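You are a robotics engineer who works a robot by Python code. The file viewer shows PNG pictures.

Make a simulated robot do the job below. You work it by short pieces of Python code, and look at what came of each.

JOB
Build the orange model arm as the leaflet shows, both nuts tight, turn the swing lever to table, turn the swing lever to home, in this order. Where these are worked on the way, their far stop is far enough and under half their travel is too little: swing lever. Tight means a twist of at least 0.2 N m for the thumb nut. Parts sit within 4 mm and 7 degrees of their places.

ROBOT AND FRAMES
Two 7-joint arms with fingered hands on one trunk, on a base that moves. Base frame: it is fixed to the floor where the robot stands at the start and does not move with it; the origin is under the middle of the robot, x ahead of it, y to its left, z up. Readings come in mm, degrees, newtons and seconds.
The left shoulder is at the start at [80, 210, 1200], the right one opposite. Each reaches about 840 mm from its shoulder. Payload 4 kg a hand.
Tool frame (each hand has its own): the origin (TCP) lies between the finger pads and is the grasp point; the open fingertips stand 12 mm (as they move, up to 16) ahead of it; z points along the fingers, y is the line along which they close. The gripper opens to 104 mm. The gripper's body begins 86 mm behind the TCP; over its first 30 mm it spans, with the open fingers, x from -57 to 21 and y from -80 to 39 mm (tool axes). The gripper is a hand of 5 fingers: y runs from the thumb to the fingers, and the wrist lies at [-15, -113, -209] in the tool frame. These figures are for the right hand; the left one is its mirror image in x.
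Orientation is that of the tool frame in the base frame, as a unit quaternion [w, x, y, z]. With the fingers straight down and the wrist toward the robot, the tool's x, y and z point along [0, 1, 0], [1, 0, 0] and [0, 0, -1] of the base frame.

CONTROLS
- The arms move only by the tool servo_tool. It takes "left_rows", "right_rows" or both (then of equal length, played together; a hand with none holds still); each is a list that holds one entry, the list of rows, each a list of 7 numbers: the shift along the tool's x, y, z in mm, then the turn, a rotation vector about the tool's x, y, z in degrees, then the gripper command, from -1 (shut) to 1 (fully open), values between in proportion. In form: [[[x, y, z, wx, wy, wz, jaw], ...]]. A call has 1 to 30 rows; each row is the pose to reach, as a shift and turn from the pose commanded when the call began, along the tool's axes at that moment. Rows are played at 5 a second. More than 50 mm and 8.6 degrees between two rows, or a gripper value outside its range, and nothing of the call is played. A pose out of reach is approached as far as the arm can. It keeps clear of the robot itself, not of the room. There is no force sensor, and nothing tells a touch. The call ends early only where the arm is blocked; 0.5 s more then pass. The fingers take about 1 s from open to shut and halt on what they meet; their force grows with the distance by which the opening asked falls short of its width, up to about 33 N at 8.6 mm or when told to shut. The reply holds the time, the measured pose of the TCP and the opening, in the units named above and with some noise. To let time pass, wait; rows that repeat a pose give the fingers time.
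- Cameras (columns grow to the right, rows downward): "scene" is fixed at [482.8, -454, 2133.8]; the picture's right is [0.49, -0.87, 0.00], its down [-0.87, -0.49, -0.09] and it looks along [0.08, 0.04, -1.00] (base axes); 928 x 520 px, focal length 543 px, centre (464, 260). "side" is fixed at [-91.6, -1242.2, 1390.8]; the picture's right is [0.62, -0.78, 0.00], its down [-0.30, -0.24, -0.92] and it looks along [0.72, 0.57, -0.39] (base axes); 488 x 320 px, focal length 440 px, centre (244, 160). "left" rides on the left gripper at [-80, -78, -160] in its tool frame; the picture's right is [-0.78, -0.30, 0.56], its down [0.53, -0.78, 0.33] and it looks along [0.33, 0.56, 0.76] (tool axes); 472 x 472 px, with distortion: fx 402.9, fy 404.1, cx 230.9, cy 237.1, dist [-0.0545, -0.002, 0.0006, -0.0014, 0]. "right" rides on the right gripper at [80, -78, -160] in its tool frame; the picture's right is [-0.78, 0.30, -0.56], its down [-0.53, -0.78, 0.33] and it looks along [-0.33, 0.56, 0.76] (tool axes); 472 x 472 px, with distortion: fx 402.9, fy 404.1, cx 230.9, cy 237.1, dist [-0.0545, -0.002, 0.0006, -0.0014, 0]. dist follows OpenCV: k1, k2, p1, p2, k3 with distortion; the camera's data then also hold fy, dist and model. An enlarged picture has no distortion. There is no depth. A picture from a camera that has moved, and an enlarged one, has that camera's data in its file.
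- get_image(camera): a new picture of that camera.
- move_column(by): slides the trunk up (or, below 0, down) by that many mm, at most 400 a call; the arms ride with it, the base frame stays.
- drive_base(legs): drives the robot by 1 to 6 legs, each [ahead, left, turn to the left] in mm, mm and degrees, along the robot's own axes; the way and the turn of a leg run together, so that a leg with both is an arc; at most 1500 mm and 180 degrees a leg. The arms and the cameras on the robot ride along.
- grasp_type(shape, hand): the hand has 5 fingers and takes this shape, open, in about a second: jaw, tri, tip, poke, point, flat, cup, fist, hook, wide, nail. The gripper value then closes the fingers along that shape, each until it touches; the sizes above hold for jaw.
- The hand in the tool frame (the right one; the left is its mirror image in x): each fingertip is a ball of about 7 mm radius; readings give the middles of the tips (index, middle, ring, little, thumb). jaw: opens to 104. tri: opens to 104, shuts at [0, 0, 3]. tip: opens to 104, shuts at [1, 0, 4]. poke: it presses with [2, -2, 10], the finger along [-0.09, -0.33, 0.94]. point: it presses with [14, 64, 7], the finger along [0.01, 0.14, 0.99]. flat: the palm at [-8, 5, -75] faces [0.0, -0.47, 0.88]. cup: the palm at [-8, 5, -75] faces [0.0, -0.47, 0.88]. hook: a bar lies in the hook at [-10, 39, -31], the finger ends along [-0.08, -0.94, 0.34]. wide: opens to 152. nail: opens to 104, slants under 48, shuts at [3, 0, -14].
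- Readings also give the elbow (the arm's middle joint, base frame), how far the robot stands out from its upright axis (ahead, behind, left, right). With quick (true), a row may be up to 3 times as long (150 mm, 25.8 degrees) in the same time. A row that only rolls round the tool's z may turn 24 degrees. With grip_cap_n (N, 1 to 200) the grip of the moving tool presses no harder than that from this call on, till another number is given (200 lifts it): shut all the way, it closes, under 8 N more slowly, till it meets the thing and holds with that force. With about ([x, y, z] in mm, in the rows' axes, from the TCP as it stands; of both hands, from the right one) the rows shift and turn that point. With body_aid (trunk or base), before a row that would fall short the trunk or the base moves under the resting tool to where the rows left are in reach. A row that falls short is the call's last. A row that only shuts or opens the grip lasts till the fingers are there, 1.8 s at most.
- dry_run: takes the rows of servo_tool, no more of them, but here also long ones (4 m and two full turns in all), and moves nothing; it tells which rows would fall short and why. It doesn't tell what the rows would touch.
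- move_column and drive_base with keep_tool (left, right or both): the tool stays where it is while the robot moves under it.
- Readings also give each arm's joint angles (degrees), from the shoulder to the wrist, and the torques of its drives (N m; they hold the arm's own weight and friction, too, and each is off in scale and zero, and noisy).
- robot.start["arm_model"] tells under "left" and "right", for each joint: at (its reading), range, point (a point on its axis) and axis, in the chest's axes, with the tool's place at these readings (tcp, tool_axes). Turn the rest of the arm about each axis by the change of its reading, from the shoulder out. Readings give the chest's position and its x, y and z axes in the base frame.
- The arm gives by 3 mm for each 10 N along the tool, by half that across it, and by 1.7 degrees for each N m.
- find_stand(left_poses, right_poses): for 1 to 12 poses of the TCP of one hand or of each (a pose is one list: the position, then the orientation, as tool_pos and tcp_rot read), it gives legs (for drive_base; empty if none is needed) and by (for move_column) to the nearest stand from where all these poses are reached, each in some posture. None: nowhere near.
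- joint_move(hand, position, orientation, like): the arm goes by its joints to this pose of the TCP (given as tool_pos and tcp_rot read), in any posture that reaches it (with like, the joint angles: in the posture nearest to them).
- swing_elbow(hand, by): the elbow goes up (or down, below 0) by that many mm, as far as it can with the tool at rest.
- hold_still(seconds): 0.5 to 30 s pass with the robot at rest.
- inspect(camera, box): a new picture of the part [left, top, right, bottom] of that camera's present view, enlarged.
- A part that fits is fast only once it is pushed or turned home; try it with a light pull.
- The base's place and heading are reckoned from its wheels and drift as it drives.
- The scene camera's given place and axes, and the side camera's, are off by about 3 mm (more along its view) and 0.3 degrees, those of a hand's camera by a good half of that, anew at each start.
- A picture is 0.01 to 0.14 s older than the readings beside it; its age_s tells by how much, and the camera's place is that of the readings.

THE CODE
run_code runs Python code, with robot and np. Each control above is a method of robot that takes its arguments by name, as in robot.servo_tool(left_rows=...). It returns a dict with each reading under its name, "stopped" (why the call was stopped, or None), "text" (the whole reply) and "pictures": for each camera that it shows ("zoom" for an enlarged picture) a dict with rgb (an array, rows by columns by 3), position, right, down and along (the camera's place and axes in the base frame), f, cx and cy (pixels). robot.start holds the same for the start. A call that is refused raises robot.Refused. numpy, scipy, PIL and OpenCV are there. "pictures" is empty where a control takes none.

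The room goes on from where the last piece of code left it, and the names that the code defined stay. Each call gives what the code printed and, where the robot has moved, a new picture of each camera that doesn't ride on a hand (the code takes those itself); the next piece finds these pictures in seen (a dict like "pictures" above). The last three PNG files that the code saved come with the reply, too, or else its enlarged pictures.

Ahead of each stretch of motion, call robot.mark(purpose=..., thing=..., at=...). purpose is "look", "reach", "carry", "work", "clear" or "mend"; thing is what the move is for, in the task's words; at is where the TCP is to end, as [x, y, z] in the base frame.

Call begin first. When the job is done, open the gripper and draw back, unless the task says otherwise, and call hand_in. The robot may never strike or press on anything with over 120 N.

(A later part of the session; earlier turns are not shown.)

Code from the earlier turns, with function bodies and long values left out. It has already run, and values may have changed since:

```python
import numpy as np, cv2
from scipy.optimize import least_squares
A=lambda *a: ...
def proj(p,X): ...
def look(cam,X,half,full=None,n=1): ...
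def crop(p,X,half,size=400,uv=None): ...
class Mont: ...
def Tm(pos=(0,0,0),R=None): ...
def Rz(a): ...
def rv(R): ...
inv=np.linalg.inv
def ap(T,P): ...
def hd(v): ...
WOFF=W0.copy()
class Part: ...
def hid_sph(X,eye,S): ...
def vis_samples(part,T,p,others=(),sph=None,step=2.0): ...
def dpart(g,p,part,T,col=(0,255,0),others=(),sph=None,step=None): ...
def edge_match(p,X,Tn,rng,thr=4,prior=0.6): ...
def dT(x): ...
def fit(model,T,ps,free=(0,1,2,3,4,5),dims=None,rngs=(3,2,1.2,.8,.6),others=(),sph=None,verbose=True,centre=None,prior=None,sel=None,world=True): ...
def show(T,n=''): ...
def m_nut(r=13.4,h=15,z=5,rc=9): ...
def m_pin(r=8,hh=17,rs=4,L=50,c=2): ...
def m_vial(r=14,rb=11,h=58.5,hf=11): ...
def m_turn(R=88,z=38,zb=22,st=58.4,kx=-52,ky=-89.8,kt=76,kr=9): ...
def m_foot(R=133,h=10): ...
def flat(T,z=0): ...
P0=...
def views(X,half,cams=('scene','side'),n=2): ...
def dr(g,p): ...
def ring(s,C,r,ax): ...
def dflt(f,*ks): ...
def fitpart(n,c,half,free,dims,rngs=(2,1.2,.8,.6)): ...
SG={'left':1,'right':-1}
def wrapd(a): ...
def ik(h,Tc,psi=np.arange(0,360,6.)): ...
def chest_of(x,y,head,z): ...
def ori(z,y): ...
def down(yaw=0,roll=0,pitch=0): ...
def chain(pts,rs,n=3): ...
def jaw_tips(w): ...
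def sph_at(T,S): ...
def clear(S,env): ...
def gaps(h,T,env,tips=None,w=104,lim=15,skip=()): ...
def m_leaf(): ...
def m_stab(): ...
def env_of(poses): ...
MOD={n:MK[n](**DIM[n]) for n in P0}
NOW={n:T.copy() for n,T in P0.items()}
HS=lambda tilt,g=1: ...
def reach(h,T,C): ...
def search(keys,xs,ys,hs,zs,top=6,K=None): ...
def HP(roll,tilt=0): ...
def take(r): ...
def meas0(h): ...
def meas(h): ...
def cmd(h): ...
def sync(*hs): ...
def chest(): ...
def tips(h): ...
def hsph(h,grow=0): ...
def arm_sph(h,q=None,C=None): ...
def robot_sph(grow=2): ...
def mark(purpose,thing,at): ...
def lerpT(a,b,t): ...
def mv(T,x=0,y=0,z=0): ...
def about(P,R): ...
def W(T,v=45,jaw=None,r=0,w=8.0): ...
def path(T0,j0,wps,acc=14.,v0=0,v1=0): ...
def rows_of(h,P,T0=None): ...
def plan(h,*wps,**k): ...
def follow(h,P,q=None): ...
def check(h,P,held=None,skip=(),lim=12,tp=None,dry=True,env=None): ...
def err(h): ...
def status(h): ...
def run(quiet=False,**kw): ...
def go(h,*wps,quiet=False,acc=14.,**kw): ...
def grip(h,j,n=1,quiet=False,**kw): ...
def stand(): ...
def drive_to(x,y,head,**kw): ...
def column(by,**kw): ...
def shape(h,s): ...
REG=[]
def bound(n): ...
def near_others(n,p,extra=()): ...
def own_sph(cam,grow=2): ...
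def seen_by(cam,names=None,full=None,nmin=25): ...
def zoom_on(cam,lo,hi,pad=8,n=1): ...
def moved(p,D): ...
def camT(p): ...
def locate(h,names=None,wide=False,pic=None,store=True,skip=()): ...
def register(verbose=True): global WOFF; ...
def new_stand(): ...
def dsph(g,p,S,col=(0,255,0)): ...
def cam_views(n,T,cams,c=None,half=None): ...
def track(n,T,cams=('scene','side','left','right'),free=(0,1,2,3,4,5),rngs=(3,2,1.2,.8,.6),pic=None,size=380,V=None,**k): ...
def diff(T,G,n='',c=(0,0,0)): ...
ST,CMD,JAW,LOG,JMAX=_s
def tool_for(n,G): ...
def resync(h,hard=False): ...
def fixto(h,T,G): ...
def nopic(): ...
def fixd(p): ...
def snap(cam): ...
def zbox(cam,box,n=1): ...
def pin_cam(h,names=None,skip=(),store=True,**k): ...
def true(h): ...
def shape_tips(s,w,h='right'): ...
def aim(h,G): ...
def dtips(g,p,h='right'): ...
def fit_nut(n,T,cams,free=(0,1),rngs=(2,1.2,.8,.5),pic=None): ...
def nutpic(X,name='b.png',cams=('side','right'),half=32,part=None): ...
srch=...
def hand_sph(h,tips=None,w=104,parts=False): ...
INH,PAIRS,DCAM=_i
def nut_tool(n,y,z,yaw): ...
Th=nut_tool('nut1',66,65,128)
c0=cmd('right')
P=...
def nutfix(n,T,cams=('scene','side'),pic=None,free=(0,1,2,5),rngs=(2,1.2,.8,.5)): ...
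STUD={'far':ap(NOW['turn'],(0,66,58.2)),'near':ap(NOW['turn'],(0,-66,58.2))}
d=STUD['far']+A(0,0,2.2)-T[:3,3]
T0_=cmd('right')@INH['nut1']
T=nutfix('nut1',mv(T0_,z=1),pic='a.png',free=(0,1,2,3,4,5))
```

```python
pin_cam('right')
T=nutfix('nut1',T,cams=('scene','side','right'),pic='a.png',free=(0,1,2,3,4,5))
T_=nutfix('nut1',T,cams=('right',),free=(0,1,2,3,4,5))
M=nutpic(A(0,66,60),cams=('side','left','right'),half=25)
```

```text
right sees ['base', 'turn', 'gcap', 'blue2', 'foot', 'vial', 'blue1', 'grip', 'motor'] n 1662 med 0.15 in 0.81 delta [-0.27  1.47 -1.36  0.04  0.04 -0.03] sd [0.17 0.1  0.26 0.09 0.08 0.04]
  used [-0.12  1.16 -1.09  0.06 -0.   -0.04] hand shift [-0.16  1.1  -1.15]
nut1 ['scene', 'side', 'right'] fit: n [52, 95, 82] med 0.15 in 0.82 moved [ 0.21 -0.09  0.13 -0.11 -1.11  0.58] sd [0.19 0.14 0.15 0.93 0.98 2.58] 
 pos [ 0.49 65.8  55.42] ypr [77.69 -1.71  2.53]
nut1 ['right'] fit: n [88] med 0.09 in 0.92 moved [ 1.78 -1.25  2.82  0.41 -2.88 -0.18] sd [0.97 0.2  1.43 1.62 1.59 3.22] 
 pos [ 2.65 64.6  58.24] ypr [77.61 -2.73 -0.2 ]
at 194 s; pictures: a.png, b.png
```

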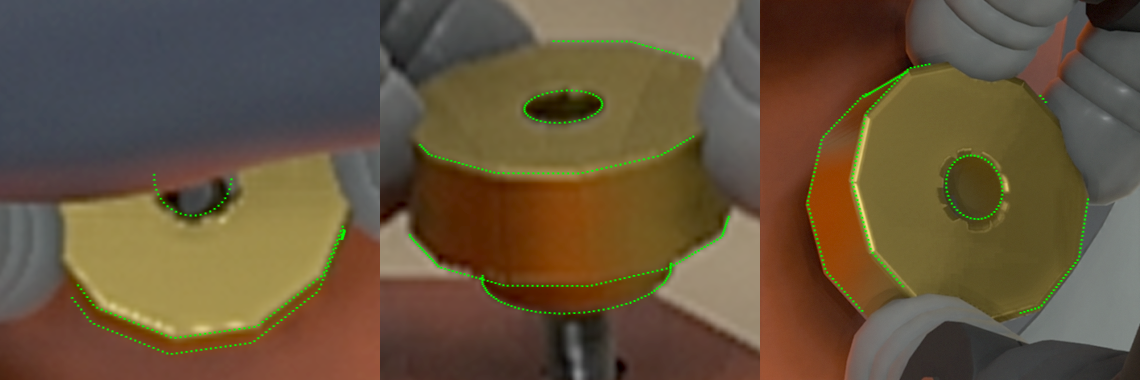

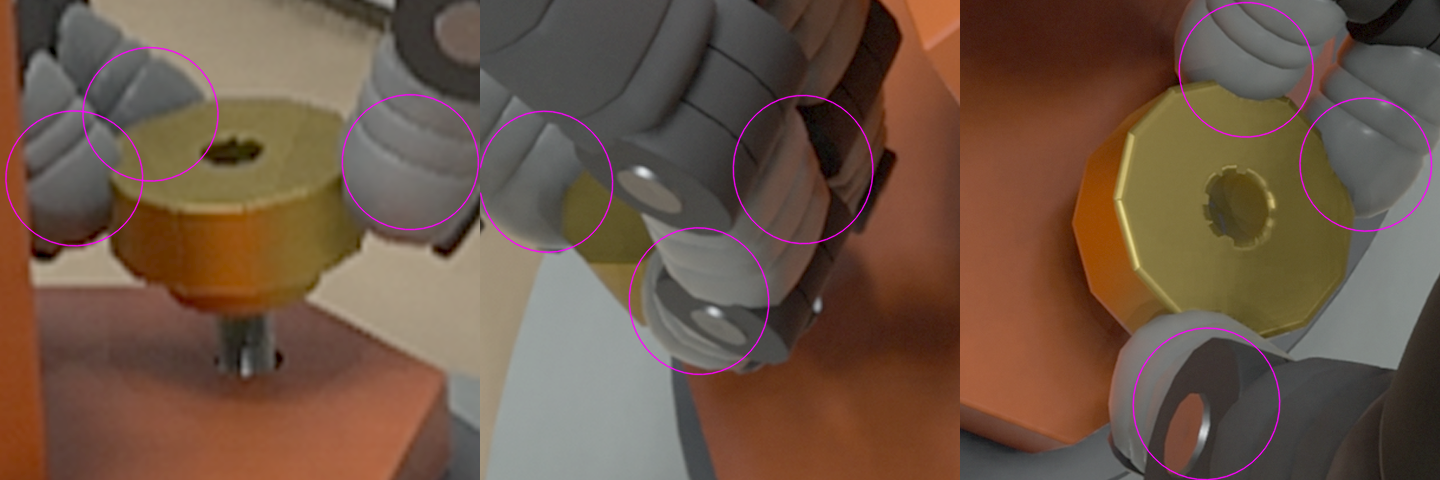

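```python
def turn_path(h,C,ang,dz=0,step=12,jaw=None,T0=None,jaw0=None):
    T0=cmd(h) if T0 is None else T0; n=int(np.ceil(abs(ang)/step*1.35)); s=np.arange(1,n+1)/n; s=s-np.sin(2*np.pi*s)/(2*np.pi)*.35
    j1=JAW[h] if jaw is None else jaw
    return [(mv(about(C,Rz(ang*t))@T0,z=dz*t),j1) for t in s]
P=turn_path('right',STUD['far'],-80,-1.0,step=10)
check('right',P,tp=tips('right'),dry=False)
run(right=P); print(ST['right_fingertips'])
pin_cam('right')
T=nutfix('nut1',Tm(STUD['far']+A(0,0,-3.5),Rz(77.6-80)),cams=('scene','side','left','right'),pic='a.png',free=(0,1,2,3,4,5))
M=nutpic(A(0,66,60),cams=('side','left','right'),half=25)
```

```text
right 11 rows; margin 34 end q [ 22.  25. -66.  87.  29. -60. -10.] gaps {'turn/tip': (8.1, 9), 'base/f0': (6.5, 0), 'base/th': (-0.5, 10)}
right t 198.2 at [ 3.4  68.22 71.26] off [1.1  0.88 1.99] [ 0.24  0.35 -0.15] w 18.2 q [ 24.  28. -72.  88.  30. -59.  -6.]
[[8.8, 17.5, 4.7], [-7.9, 14.3, 4.3], [-24.7, -3.6, -64.7], [-36.6, -5.2, -70.4], [0.1, -17.2, 3.1]]
right sees ['base', 'turn', 'yel2', 'nut2', 'foot'] n 739 med 0.08 in 0.89 delta [-0.58  1.16 -1.06 -0.11  0.07  0.03] sd [0.14 0.27 0.35 0.1  0.09 0.07]
  used [-0.4   0.66 -0.71 -0.05  0.04 -0.  ] hand shift [-0.37  0.69 -0.68]
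nut1 ['side', 'left', 'right'] fit: n [58, 92, 53] med 0.10 in 0.94 moved [ 0.28 -1.17 -0.27  0.69 -0.63 -1.25] sd [0.17 0.13 0.12 0.96 0.97 2.92] 
 pos [ 0.28 65.02 54.43] ypr [-3.65 -0.59  0.73]
at 211 s; pictures: scene, side, a.png, b.png
```

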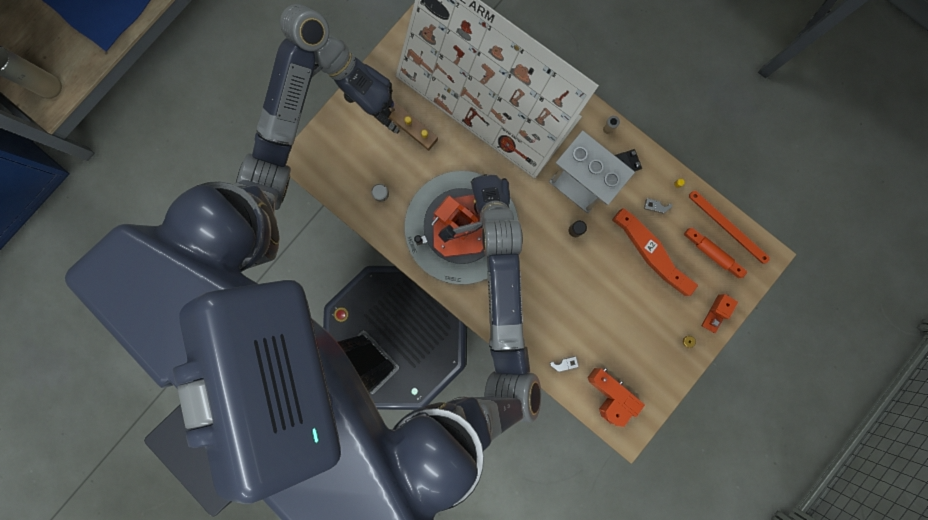

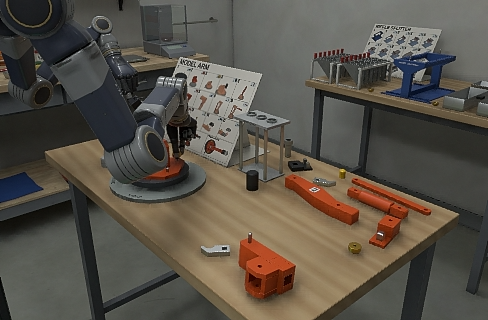

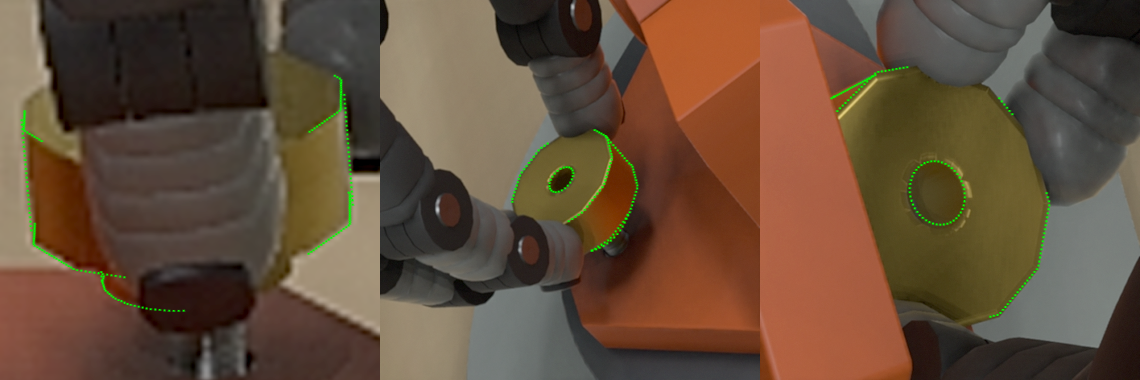

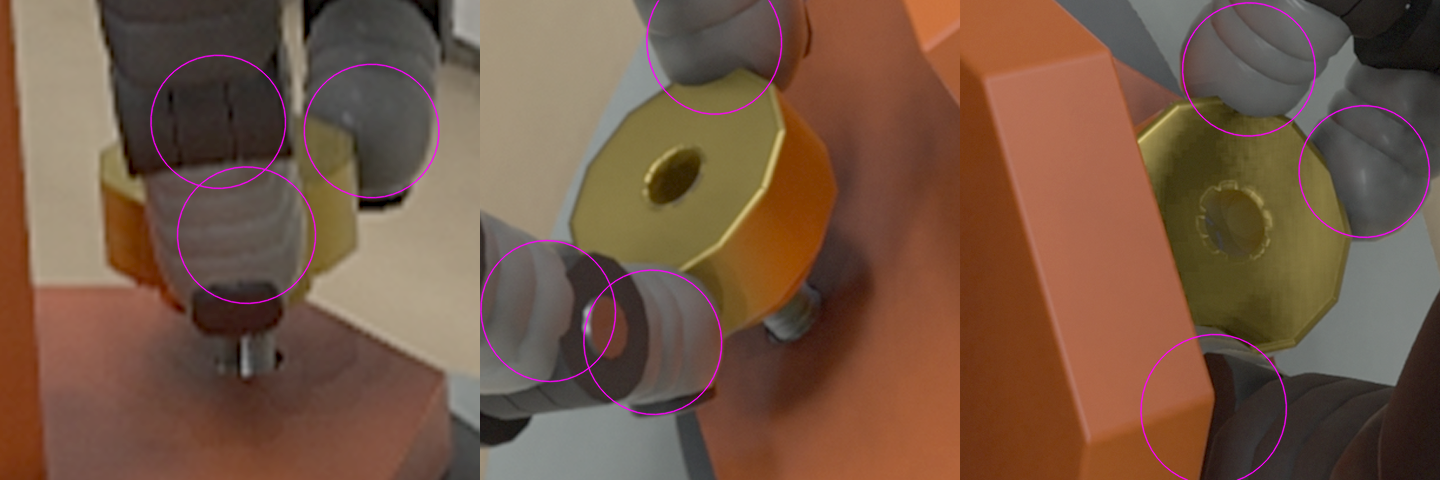

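```python
go('right',W(mv(cmd('right'),-.2,.8,-3),v=1.5))
T=nutfix('nut1',mv(T,0,.5,-1.5),cams=('side','left'),pic='a.png',free=(0,1,2,3,4,5)); print(ST['right_fingertips'],ST['right_joint torques'])
```

```text
right t 214.2 at [ 3.51 69.19 66.39] off [1.27 0.78 0.19] [-0.04  0.19 -0.05] w 17.6 q [ 24.  27. -72.  87.  30. -58.  -6.]
nut1 ['side', 'left'] fit: n [57, 92] med 0.09 in 0.97 moved [ 0.11  0.14 -2.72 -0.81 -0.05  0.3 ] sd [0.24 0.15 0.13 1.16 1.05 3.41] 
 pos [ 0.39 65.54 50.21] ypr [-3.34 -0.69 -0.08]
[[7.8, 17.1, 4.5], [-8.6, 14.3, 3.4], [-25.2, -5.5, -62.7], [-36.9, -6.0, -68.6], [0.1, -17.2, 3.1]] [-1.31, 7.58, 3.44, 6.31, 0.27, 1.05, 0.17]
at 216 s; pictures: scene, side, a.png
```

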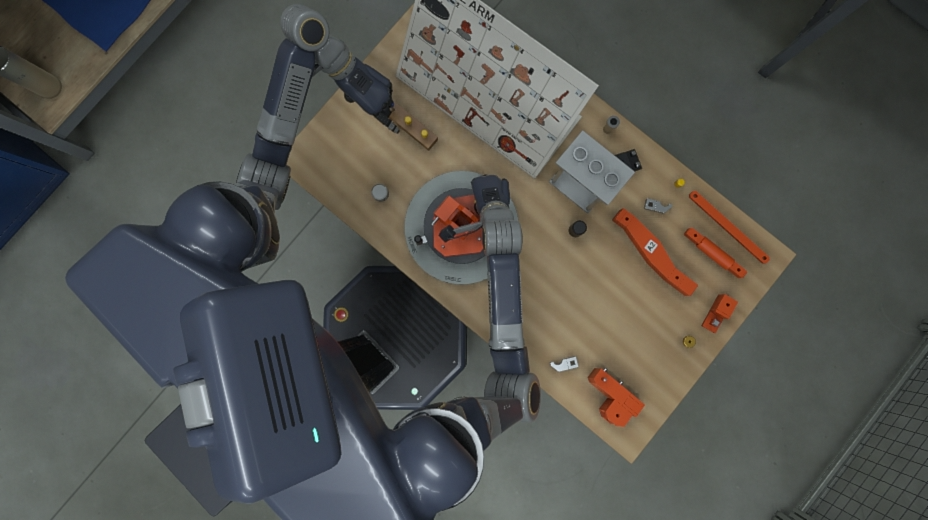

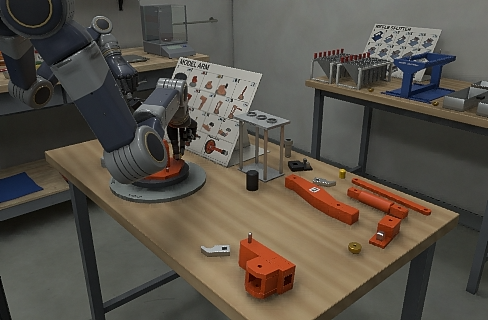

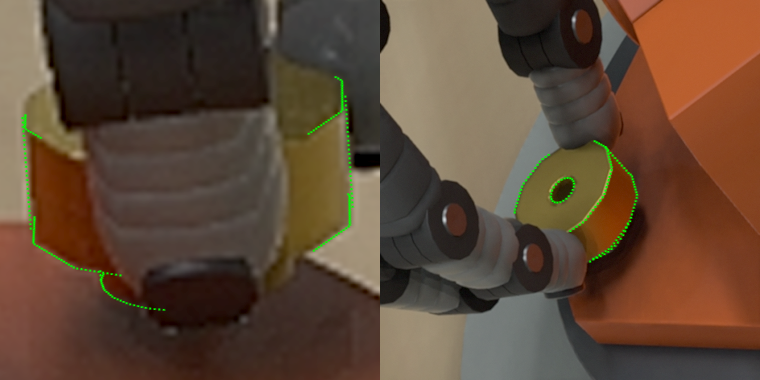

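```python
go('right',W(mv(cmd('right'),-.3,.4,-4),v=1.5))
T=nutfix('nut1',mv(T,-.2,.3,-1.8),cams=('side','left'),pic='a.png',free=(0,1,2,3,4,5),rngs=(3,2,1.2,.8,.5)); print(ST['right_fingertips'],ST['right_joint torques'])
```

```text
right t 219.4 at [ 3.28 67.62 65.29] off [ 1.34 -1.18  3.09] [ 0.42  0.54 -0.15] w 17.1 q [ 25.  28. -73.  87.  30. -57.  -6.]
nut1 ['side', 'left'] fit: n [44, 90] med 0.09 in 0.95 moved [ 0.2  -0.24  1.79  0.11  0.36 -0.49] sd [0.25 0.16 0.16 1.26 1.03 3.12] 
 pos [ 0.35 65.62 50.2 ] ypr [-3.83 -0.32  0.  ]
[[8.8, 16.8, 4.6], [-8.2, 13.8, 4.4], [-24.9, -3.9, -66.3], [-36.7, -5.4, -70.4], [1.1, -18.5, 3.1]] [-1.04, 5.94, 2.12, 3.3, 0.01, -0.09, 0.06]
at 221 s; pictures: scene, side, a.png
```

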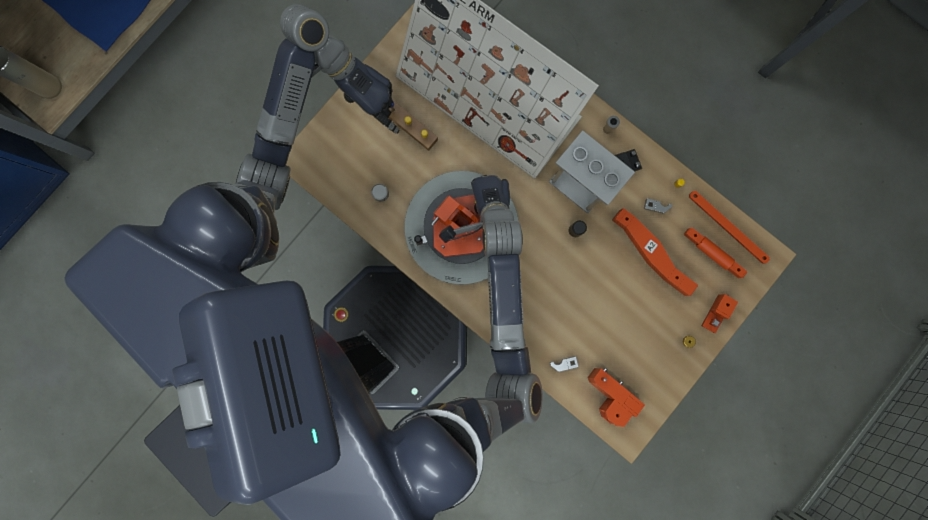

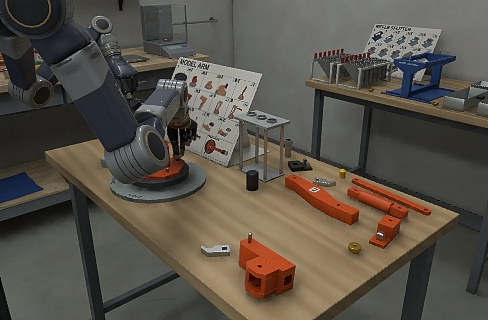

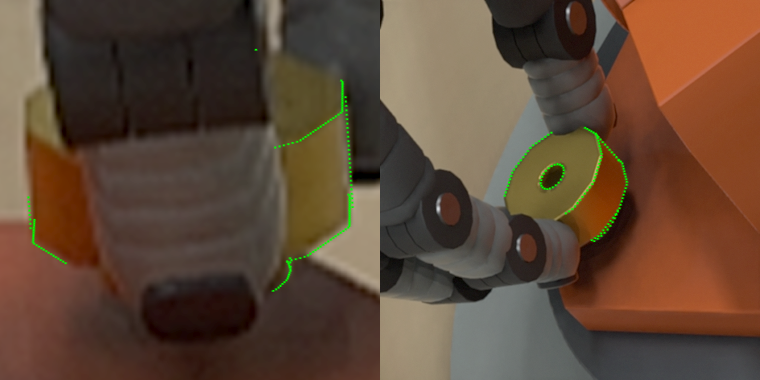

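```python
e=env_of(NOW)
def tri_tips(w,h='right'):
    t=shape_tips('tri',w); t[0]=(8.5,7+w/2,4); t[1]=(-8.4,6.5+w/2,3.8); t[4]=(0.3,-8-w/2,3.1); return t*A(-SG[h],1,1)
def nut_pose(C,zb,yaw,roll,pitch,h='right'):
    R=down(yaw,roll,pitch); return Tm((C[0],C[1],zb+10.6),R)@Tm((0,-.3,-3.6))
for nm in('far','near'):
  for roll,pitch in[(0,0),(10,0),(15,0),(20,0),(15,4),(15,-4)]:
    ys=np.arange(-10,191,5)-(180 if nm=='near' else 0); g=[]
    for y in ys:
        S,tag=hand_sph('right',tri_tips(31),parts=True); S=sph_at(nut_pose(STUD[nm],46,y,roll,pitch),S); d=clear(S,{k:e[k] for k in('base','turn','leaf','stab')})
        g.append(min(np.where(tag=='tip',v+3,v).min() for v in d.values()))
    ok=ys[np.array(g)>2]; T_=nut_pose(STUD[nm],0,0,roll,pitch)
    print(nm,roll,pitch,ok.min() if len(ok) else None,ok.max() if len(ok) else None,len(ok),'tip z',ap(T_,tri_tips(20))[[0,1,4],2])
C_=chest()
print([(y,int(reach('right',nut_pose(STUD['far'],46,y,15,0),C_)[0])) for y in range(10,171,20)])
print([(y,int(reach('right',nut_pose(STUD['near'],46,y,15,0),C_)[0])) for y in range(-170,1,20)])
```

```text
far 0 0 65 120 12 tip z [10.2 10.4 11.1]
far 10 0 50 130 17 tip z [11.68  8.94 11.14]
far 15 0 45 135 19 tip z [12.41  8.23 11.16]
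far 20 0 40 140 21 tip z [13.13  7.54 11.17]
far 15 4 50 140 19 tip z [13.54  9.32  9.93]
far 15 -4 35 130 20 tip z [11.29  7.14 12.39]
near 0 0 -90 -60 7 tip z [10.2 10.4 11.1]
near 10 0 -100 -50 11 tip z [11.68  8.94 11.14]
near 15 0 -105 -45 13 tip z [12.41  8.23 11.16]
near 20 0 -110 -40 15 tip z [13.13  7.54 11.17]
near 15 4 -105 -40 14 tip z [13.54  9.32  9.93]
near 15 -4 -145 -50 16 tip z [11.29  7.14 12.39]
[(10, 56), (30, 61), (50, 63), (70, 59), (90, 48), (110, 32), (130, 10), (150, -99), (170, -99)]
[(-170, 22), (-150, 11), (-130, 2), (-110, 1), (-90, 7), (-70, 16), (-50, 36), (-30, 44), (-10, 39)]
at 221 s; pictures: none, as the robot has not moved
```

```python
srch+='''
def resync(h,hard=False,cam=False):
    """in free air: refine my idea of the commanded pose from the recent readings (cam: camera-fixed pose)"""
    if hard: PAIRS[h]=[]; sync(h)
    M_=inv(WOFF)@true(h) if cam else meas0(h)
    if cam and PAIRS[h] and np.allclose(PAIRS[h][-1][0],CMD[h]): PAIRS[h].pop()
    PAIRS[h].append([CMD[h].copy(),M_,.6 if cam else 1.1]); L=PAIRS[h][-12:]; c=CMD[h][:3,3].copy(); E=lambda x:Tm(c)@dT(x)@Tm(-c)
    sg=[np.hypot(p[2] if len(p)>2 else 1.1,np.linalg.norm(p[0][:3,3]-c)/200)*(1+.08*(len(L)-1-i)) for i,p in enumerate(L)]
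    def res(x):
        e=E(x); return np.concatenate([np.r_[((e@p[0])[:3,3]-p[1][:3,3])/s,rv((e@p[0])[:3,:3]@p[1][:3,:3].T)/.22] for p,s in zip(L,sg)])
    e=E(least_squares(res,np.zeros(6),loss='soft_l1').x); CMD[h]=e@CMD[h]
    for p in PAIRS[h]: p[0]=e@p[0]
def shift_cmd(h,d):
    e=inv(WOFF)@Tm(d)@WOFF; CMD[h]=e@CMD[h]
    for p in PAIRS[h]: p[0]=e@p[0]; p[1]=e@p[1]
'''
open('held.py','w').write(srch); _i=(INH,PAIRS,DCAM); exec(srch); INH,PAIRS,DCAM=_i
shift_cmd('right',(.3,1.2,.6))
def ease(n,k=.5): s=np.arange(1,n+1)/n; return s-np.sin(2*np.pi*s)/(2*np.pi)*k
def stroke(C,zb,y0,y1,roll,press=1.0,dz=0,h='right',wopen=31,step=13,pitch=0,back=True,pic=False,cap=None):
    kw={} if cap is None else dict(grip_cap_n=cap)
    T0=cmd(h); T1=nut_pose(C,zb,y0,roll,pitch)
    if back:
        ang=abs(wrapd(hd(T1[:3,1])-hd(T0[:3,1]))); n=int(np.ceil(ang/step*1.3)); ya=y0-ang; Ta=nut_pose(C,zb,ya,roll,pitch); D=inv(Ta)@T0
        P=[(lerpT(T0,Ta,.3),wopen),(lerpT(T0,Ta,.5),wopen)]+[(nut_pose(C,zb,ya+ang*t,roll,pitch)@lerpT(lerpT(D,np.eye(4),.5),np.eye(4),min(1,t*4)),wopen) for t in ease(n)]
        run(True,**{h:P},quick=True)
    run(True,**{h:[(T1,0)]*2},**kw); w=ST[h+'_gripper_width']
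    n=int(np.ceil(abs(y1-y0)/step*1.3)); run(True,**{h:[(mv(nut_pose(C,zb,y0+(y1-y0)*t,roll,pitch),z=-press*min(1,t*5+.3)+dz*t),0) for t in ease(n)]},quick=True)
    print('stroke: w',w,ST[h+'_gripper_width'],'off',*err(h),tips(h)[[0,1,4]].ravel())
stroke(STUD['far'],50.2,127,52,10,press=1.5,cap=8)
T=nutfix('nut1',Tm((0,66,50),Rz(-4-75)),cams=('side','left'),pic='a.png',free=(0,1,2,3,4,5))
```

```text
stroke: w 19.9 18.6 off [-0.67 -1.83  1.95] [ 0.07  0.51 -0.16] [  8.6  15.    3.9  -8.6  17.2   4.5   0.7 -17.2   3. ]
nut1 ['side', 'left'] fit: n [48, 77] med 0.07 in 0.93 moved [ 0.24 -0.41  0.01  0.24 -0.49  6.17] sd [0.2  0.14 0.12 0.99 0.84 3.43] 
 pos [ 0.3  65.62 50.01] ypr [-72.83   0.11   0.53]
at 231 s; pictures: scene, side, a.png
```

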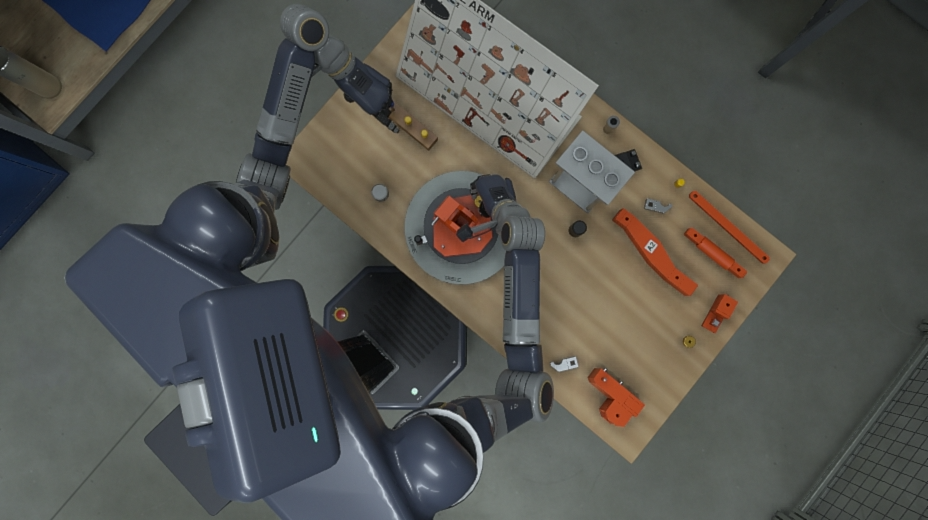

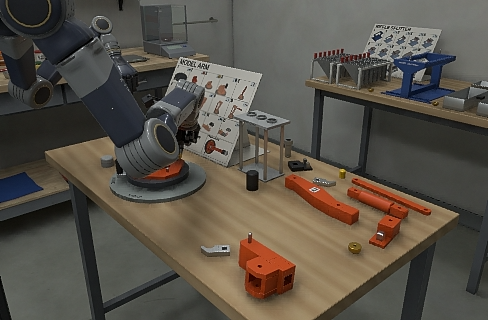

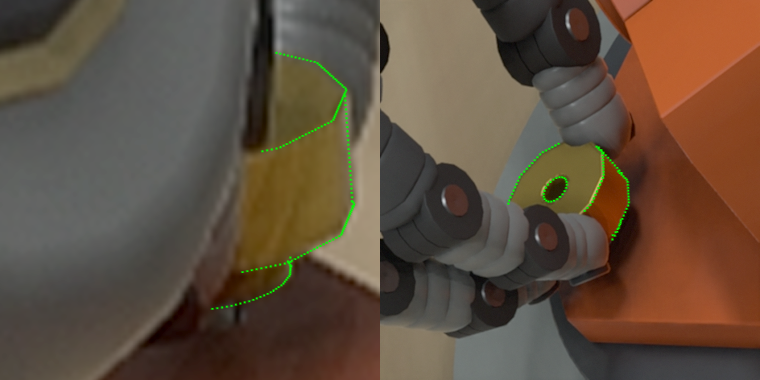

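```python
NOW['nut1']=T.copy()
T0=cmd('right'); T1=mv(nut_pose(STUD['far'],50,88,15,0),z=24)
mark('work','thumb nut',T1)
P=[(mv(T0,z=.7),31),(mv(T0,z=1.5),31)]+path(mv(T0,z=1.5),31,[W(mv(lerpT(T0,T1,.3),z=3),v=12,r=6),W(T1,v=15,jaw=45)])
check('right',P,tp=lambda j:tri_tips(j),dry=False,skip=('nut1',))
run(right=P); resync('right')
shape('right','poke'); take(robot.hold_still(seconds=.5)); print(ST['right_fingertips'])
pin_cam('right',skip=('nut1',)); resync('right',cam=True); print(err('right'))
T=nutfix('nut1',T,cams=('scene','side','left'),pic='a.png')
M=nutpic(A(0,66,85),cams=('side','left','right'),half=60)
```

```text
right 9 rows; margin 41 end q [ 11.  50. -67.  57.  84. -74. -56.] gaps {'base/th': (5.2, 0)}
right t 235.0 at [ 0.71 64.42 87.89] off [ 0.47 -2.59 -0.19] [0.2  0.07 0.18] w 44.7 q [ 11.  49. -66.  59.  82. -75. -55.]
right poke 0.1 [[2.1, 1.7, 3.8], [-8.3, -3.3, -41.7], [-24.5, -7.0, -48.4], [-36.4, -8.3, -56.5], [9.6, 0.6, -39.4]]
[[2.4, 0.1, 3.2], [-8.0, -4.3, -46.5], [-25.1, -6.3, -55.2], [-37.7, -7.9, -62.3], [6.2, -2.7, -40.9]]
right sees ['base', 'gcap', 'blue2', 'blue1', 'yel1', 'yel2', 'turn', 'jawR', 'foot'] n 1081 med 0.19 in 0.75 delta [ 0.39  1.01  0.6   0.11  0.08 -0.05] sd [0.2  0.13 0.4  0.12 0.12 0.05]
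  used [ 0.3   0.61  0.47  0.07  0.04 -0.04] hand shift [0.33 0.46 0.38]
(array([-0.06, -1.47,  0.31]), array([ 0.07, -0.07,  0.12]))
nut1 ['scene', 'side', 'left'] fit: n [22, 52, 27] med 0.31 in 0.55 moved [0.9  0.38 0.53 1.93] sd [0.27 0.24 0.23 4.86] 
 pos [ 1.2  66.01 50.54] ypr [-70.9    0.11   0.53]
at 252 s; pictures: scene, side, a.png, b.png
```

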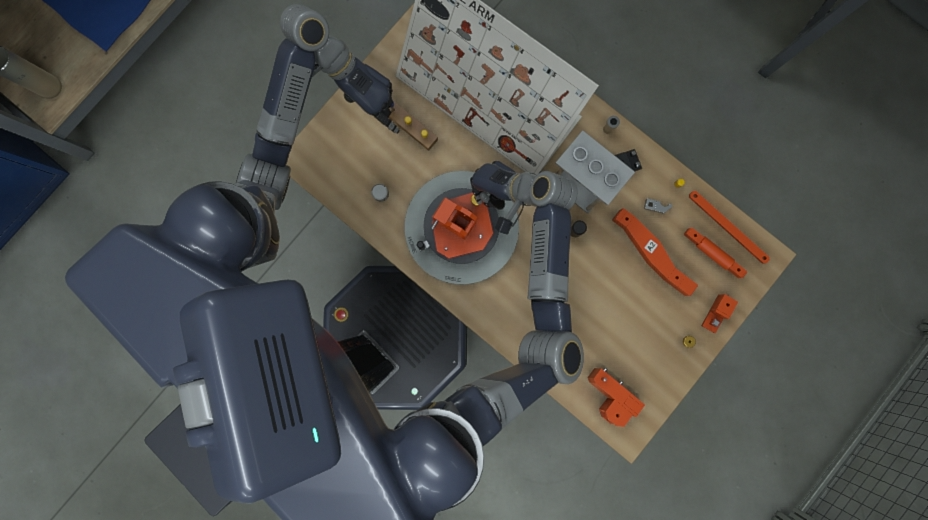

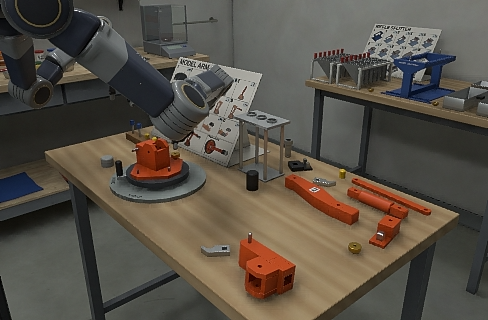

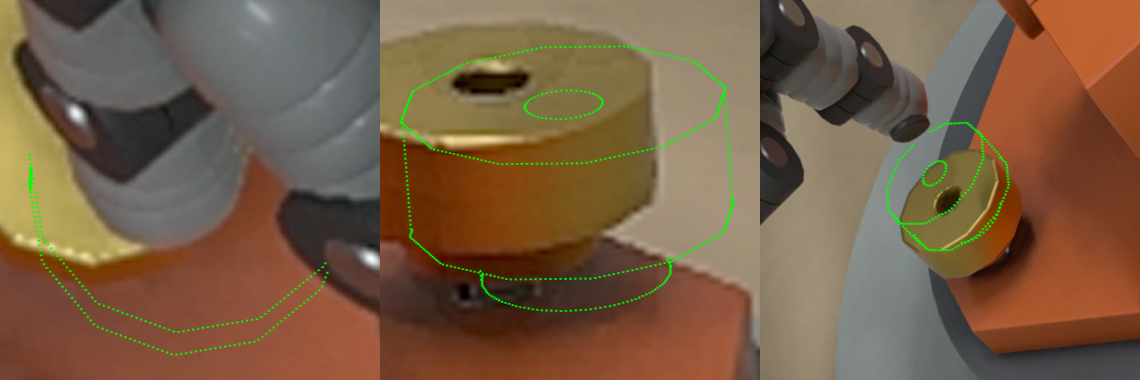

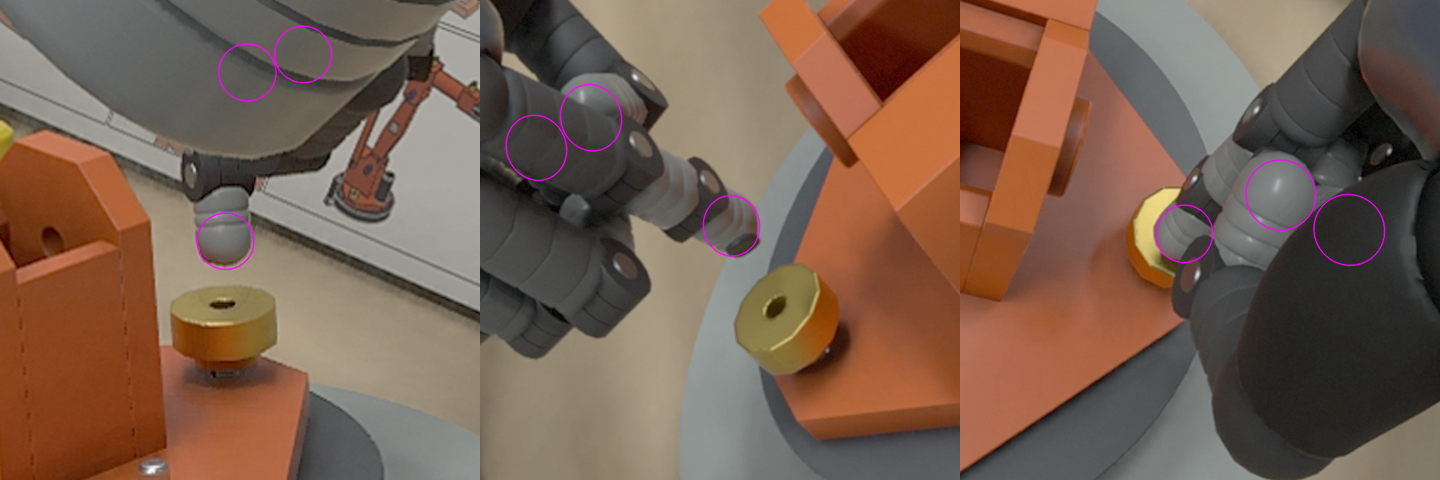

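```python
srch+='''
ON={'turn':P0['turn'].copy()}   # things riding on the turntable, at HOME
ANG=[0.]
def set_ang(a):
    ANG[0]=a
    for n,T in ON.items(): NOW[n]=Tm(R=Rz(a))@T
def TT(): return Tm(R=Rz(ANG[0]))
def find_ang(cams=('scene',),wide=False,names=('turn','base'),pic=None):
    V=[]
    for c in cams:
        p=look(c,A(0,-10,60),115); p['sph']=own_sph(c,3); V.append(p)
    U=Part()
    for n in names:
        m_=MOD[n]; U.solids+=[ap(ON[n],s) for s in m_.solids]; U.lines+=[ap(ON[n],l) for l in m_.lines if not(n=='turn' and len(l)>100)]; U.cyls+=[(ap(ON[n],a),ap(ON[n],b),r) for a,b,r in m_.cyls if r<50]
    oth=[(MOD[n],NOW[n]) for n in ON if n not in names]; a=ANG[0]
    if wide:
        sc=[]
        for t in np.arange(-3,wide,.75):
            T=Tm(R=Rz(t)); s=0
            for p in V:
                xs,ts,cn,ok=vis_samples(U,T,p,(),None,3); X=ap(T,xs[ok]); uv,n_,w,mm=edge_match(p,X,ts[ok]@T[:3,:3].T,1.); s+=np.mean(w*(np.linalg.norm(uv-proj(p,X),axis=1)*mm<.7))
            sc.append((s,t))
        a=max(sc)[1]
    T=fit(U,Tm(R=Rz(a)),V,free=(5,),rngs=(2,1.2,.8,.6),others=oth,verbose=False); set_ang(hd(T[:3,0])); print('turntable at %.2f'%ANG[0])
    if pic: Mont([crop(p,A(0,-10,60),110,500) for p in V],3,pic,lambda g,p:dpart(g,p,U,T),.7)
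    return ANG[0]
'''
open('held.py','w').write(srch); _i=(INH,PAIRS,DCAM); exec(srch); INH,PAIRS,DCAM=_i
REG.pop(); register(False)
ON['base']=NOW['base'].copy(); ON['nut1']=Tm((0,66,50),Rz(-73))
find_ang(wide=15,pic='a.png'); print(ST['t']); take(robot.hold_still(seconds=1)); find_ang(); print(ST['t'])
print(LOG[-1][:300])
```

```text
turntable at 7.81
237.6
turntable at 7.81
257.6
t: 235.0
left_tool_pos: [736.4, -79.4, 1019.5]
left_tcp_rot: [-0.001, 0.999, -0.045, -0.006]
left_gripper_width: 97.4
left_shape: tip
left_fingertips: [[0.2, 58.0, 2.1], [8.5, -3.8, -46.6], [24.3, -6.3, -55.5], [35.6, -8.5, -61.2], [-0.7, -59.8, 0.9]]
left_joint angles: [64.1, 32.9, -38.2, 89.0, 62.
at 259 s; pictures: scene, side, a.png
```

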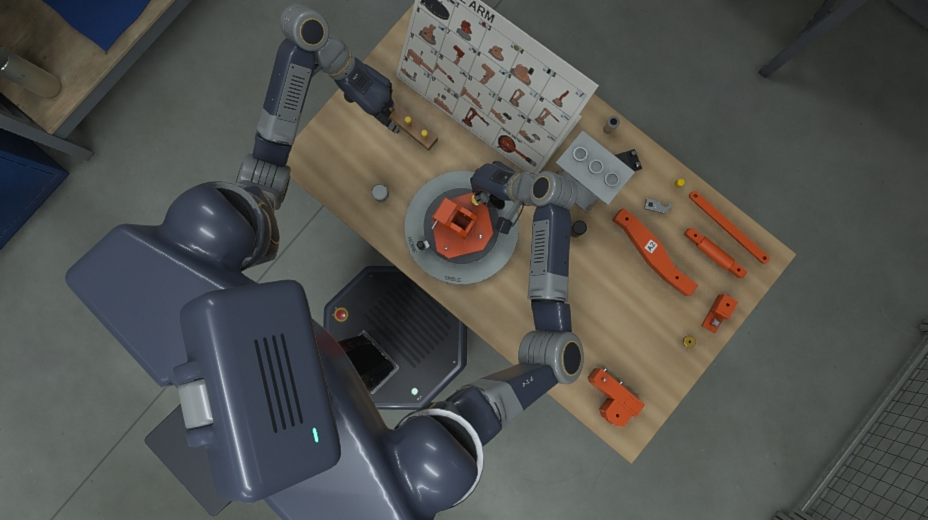

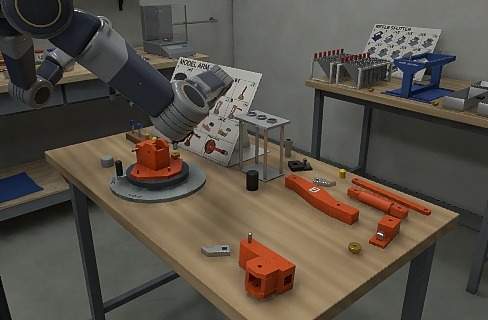

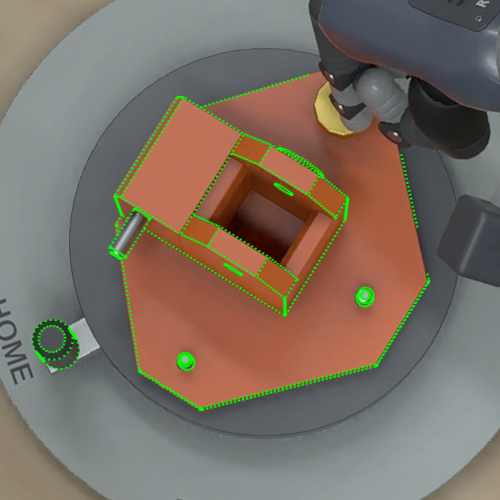

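```python
def tip_tips(w,h='left'):
    t=shape_tips('tip',w); t[0]=(0,7+w/2,3.5); t[4]=(0,-8-w/2,3); return t*A(-SG[h],1,1)
KN0=A(-52,-90.15,0); C_=chest()
set_ang(0); e0=env_of(NOW); set_ang(7.81)
for yaw in(-150,-130,-110,-90,-70,-45):
    for roll in(0,-20,-35,20):
        T_=Tm(KN0+A(0,0,66),down(yaw,roll))@Tm((0,0,-3.3)); g=gaps('left',T_,e0,tip_tips(36),lim=25); g.pop('turn',0)
        print(yaw,roll,int(reach('left',T_,C_)[0]),g,'wrist',ap(T_,(15,-113,-209)).round(),'cam',ap(T_,(-80,-78,-160)).round())
```

```text
-150 0 37 {'base': (16.9, 'th')} wrist [-96.  15. 278.] cam [-160.  -63.  229.]
-150 -20 34 {'base': (5.7, 'th')} wrist [-33.  51. 260.] cam [-108.  -32.  247.]
-150 -35 28 {'base': (-7.4, 'palm')} wrist [  8.  75. 231.] cam [-67.  -9. 246.]
-150 20 34 {'base': (21.7, 'tip')} wrist [-159.  -22.  271.] cam [-204.  -88.  192.]
-130 0 38 {'base': (13.3, 'f2')} wrist [-129.   -6.  278.] cam [-163. -101.  229.]
-130 -20 37 {'base': (4.2, 'palm')} wrist [-83.  49. 260.] cam [-124.  -55.  247.]
-130 -35 32 {'base': (-15.9, 'palm')} wrist [-52.  85. 231.] cam [-94. -18. 246.]
-130 20 31 {'base': (23.1, 'tip')} wrist [-176.  -62.  271.] cam [-196. -140.  192.]
-110 0 31 {'base': (9.4, 'f3')} wrist [-153.  -37.  278.] cam [-153. -139.  229.]
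-110 -20 40 {'base': (-4.0, 'palm')} wrist [-129.   30.  260.] cam [-132.  -82.  247.]
-110 -35 36 {'base': (-16.9, 'palm')} wrist [-112.   74.  231.] cam [-116.  -37.  246.]
-110 20 30 {'base': (14.9, 'tip')} wrist [-178. -106.  271.] cam [-170. -187.  192.]
-90 0 34 {'base': (7.0, 'f3')} wrist [-165.  -75.  278.] cam [-130. -170.  229.]
-90 -20 36 {'base': (-10.0, 'f3')} wrist [-165.   -3.  260.] cam [-130. -109.  247.]
-90 -35 41 {'base': (-14.6, 'f3')} wrist [-165.   44.  231.] cam [-130.  -62.  246.]
-90 20 26 {'base': (12.8, 'tip')} wrist [-165. -149.  271.] cam [-130. -221.  192.]
-70 0 28 {'base': (3.8, 'f2')} wrist [-163. -115.  278.] cam [ -98. -192.  229.]
-70 -20 33 {'base': (-7.3, 'f2')} wrist [-188.  -47.  260.] cam [-119. -135.  247.]
-70 -35 31 {'base': (-12.9, 'f3')} wrist [-204.   -3.  231.] cam [-135.  -90.  246.]
-70 20 24 {'base': (12.8, 'tip')} wrist [-138. -184.  271.] cam [ -80. -240.  192.]
-45 0 24 {'base': (5.9, 'f2')} wrist [-143. -159.  278.] cam [ -51. -202.  229.]
-45 -20 32 {'base': (-0.4, 'f1')} wrist [-193. -109.  260.] cam [ -93. -159.  247.]
-45 -35 41 {'base': (-4.7, 'f1')} wrist [-227.  -75.  231.] cam [-127. -125.  246.]
-45 20 25 {'base': (12.8, 'tip')} wrist [ -91. -211.  271.] cam [ -15. -238.  192.]
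at 259 s; pictures: none, as the robot has not moved
```

```python
pin_cam('left',skip=('nut1',)); resync('left',cam=True)
Rk=down(-90,15)
def knob_pose(a,z=66): return Tm(R=Rz(a))@Tm(KN0+A(0,0,z),Rk)@Tm((0,0,-3.3))
Tk=knob_pose(ANG[0])
P=plan('left',W(mv(Tk,x=-70,y=-10,z=70),r=50,jaw=60),W(mv(Tk,y=-8,z=42),r=15,v=25,jaw=42),W(mv(Tk,z=22),v=12,jaw=38))
check('left',P,tp=lambda j:tip_tips(j),dry=False)
mark('reach','swing lever',Tk)
run(left=P); pin_cam('left',skip=('nut1',)); resync('left',cam=True); print(err('left'),tips('left'))
X=ap(Tk,(0,0,0)); M=Mont([crop(look(c,X,50),X,45,400) for c in('scene','side','left')],3,'a.png',lambda g,p:(dtips(g,p,'left'),dpart(g,p,MOD['turn'],NOW['turn'])),.6)
```

```text
left sees ['base', 'turn', 'foot', 'link', 'gcap', 'jawR', 'yel2', 'yel1', 'ycap'] n 3146 med 0.22 in 0.71 delta [-0.08  0.37 -0.47 -0.2  -0.14  0.02] sd [0.19 0.09 0.21 0.06 0.05 0.02]
  used [-0.1   0.28 -0.24 -0.08 -0.04  0.02] hand shift [-0.17  0.35 -0.36]
left 12 rows; margin -5 end q [  61.  -49.  -38.  125.   12.  -83. -117.] gaps {}
left t 272.5 at [-38.48 -97.89  91.07] off [ 0.68 -0.67 -0.12] [ 0.3  -0.09 -0.13] w 34.0 q [  87.   49. -144.  125.   19.  -44.  -14.]
left sees ['turn', 'tube', 'wrist', 'A2', 'foot', 'link', 'base', 'nut2'] n 2688 med 0.16 in 0.81 delta [-0.86  1.27 -0.23 -0.03  0.08 -0.04] sd [0.19 0.18 0.16 0.03 0.03 0.02]
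  used [-0.66  0.45 -0.23 -0.    0.07 -0.03] hand shift [-0.7   0.61  0.2 ]
(array([ 0.71, -0.6 , -0.16]), array([ 0.16, -0.07, -0.06])) [[ -0.6  18.5   3.1]
 [  8.7  -4.4 -48.6]
 [ 24.7  -6.6 -57.2]
 [ 36.4  -8.5 -63.1]
 [ -1.1 -21.8   2. ]]
at 272 s; pictures: scene, side, a.png
```

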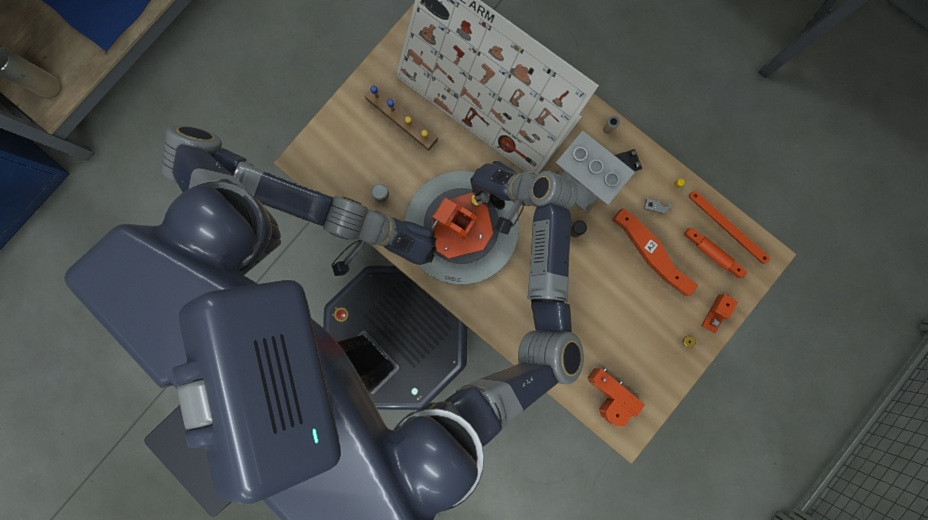

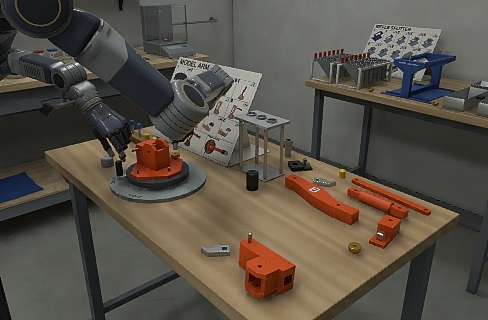

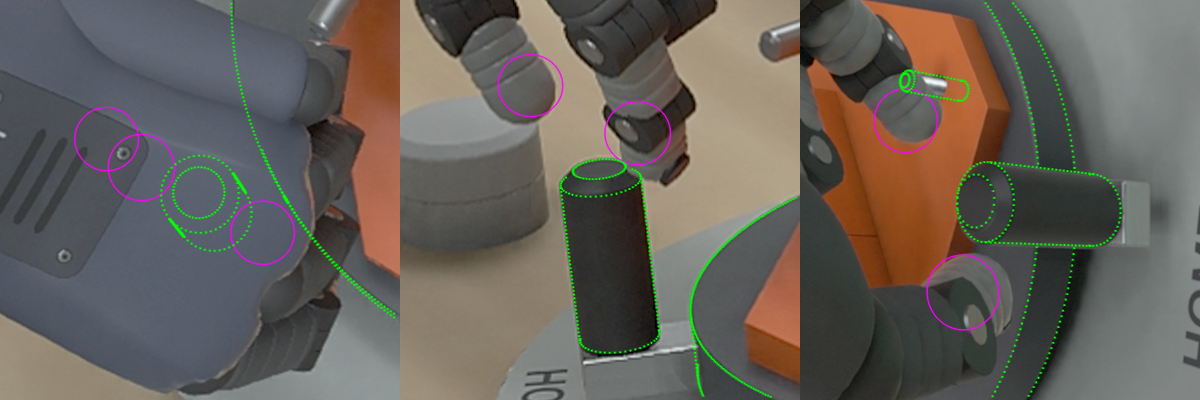

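```python
go('left',W(Tk,v=12,jaw=36)); grip('left',0,2,grip_cap_n=8); print(tips('left'))
mark('mend','swing lever',knob_pose(0))
a0=ANG[0]; D=inv(knob_pose(a0))@cmd('left')
run(left=[(mv(cmd('left'),*(knob_pose(a0+(-.5-a0)*t)[:3,3]-knob_pose(a0)[:3,3])),0) for t in ease(5)])
print(tips('left')); set_ang(0); find_ang(('scene','side'),pic='a.png')
```

```text
left t 273.4 at [-38.78 -98.04  70.59] off [ 0.37 -0.81  1.4 ] [ 0.2  -0.1  -0.11] w 35.3 q [  87.   48. -146.  121.   18.  -40.  -14.]
left t 275.8 at [-39.01 -97.88  70.29] off [ 0.14 -0.65  1.1 ] [ 0.31 -0.08 -0.11] w 12.7 q [  87.   48. -146.  121.   17.  -40.  -14.]
[[ -1.8  12.1   3.4]
 [  9.4  -3.2 -57.4]
 [ 25.3  -4.6 -65.6]
 [ 36.8  -6.6 -70.5]
 [ -0.2 -15.    3.7]]
left t 277.1 at [-51.19 -91.73  70.19] off [ 1.61 -1.18  1.  ] [ 0.33 -0.18 -0.24] w 13.0 q [  86.   51. -145.  121.   20.  -37.  -14.]
[[ -0.5  14.4   3.9]
 [  8.7  -1.5 -58.6]
 [ 25.7  -4.  -65. ]
 [ 36.8  -6.6 -70.5]
 [  0.7 -15.    3.1]]
turntable at 1.78
at 277 s; pictures: scene, side, a.png
```

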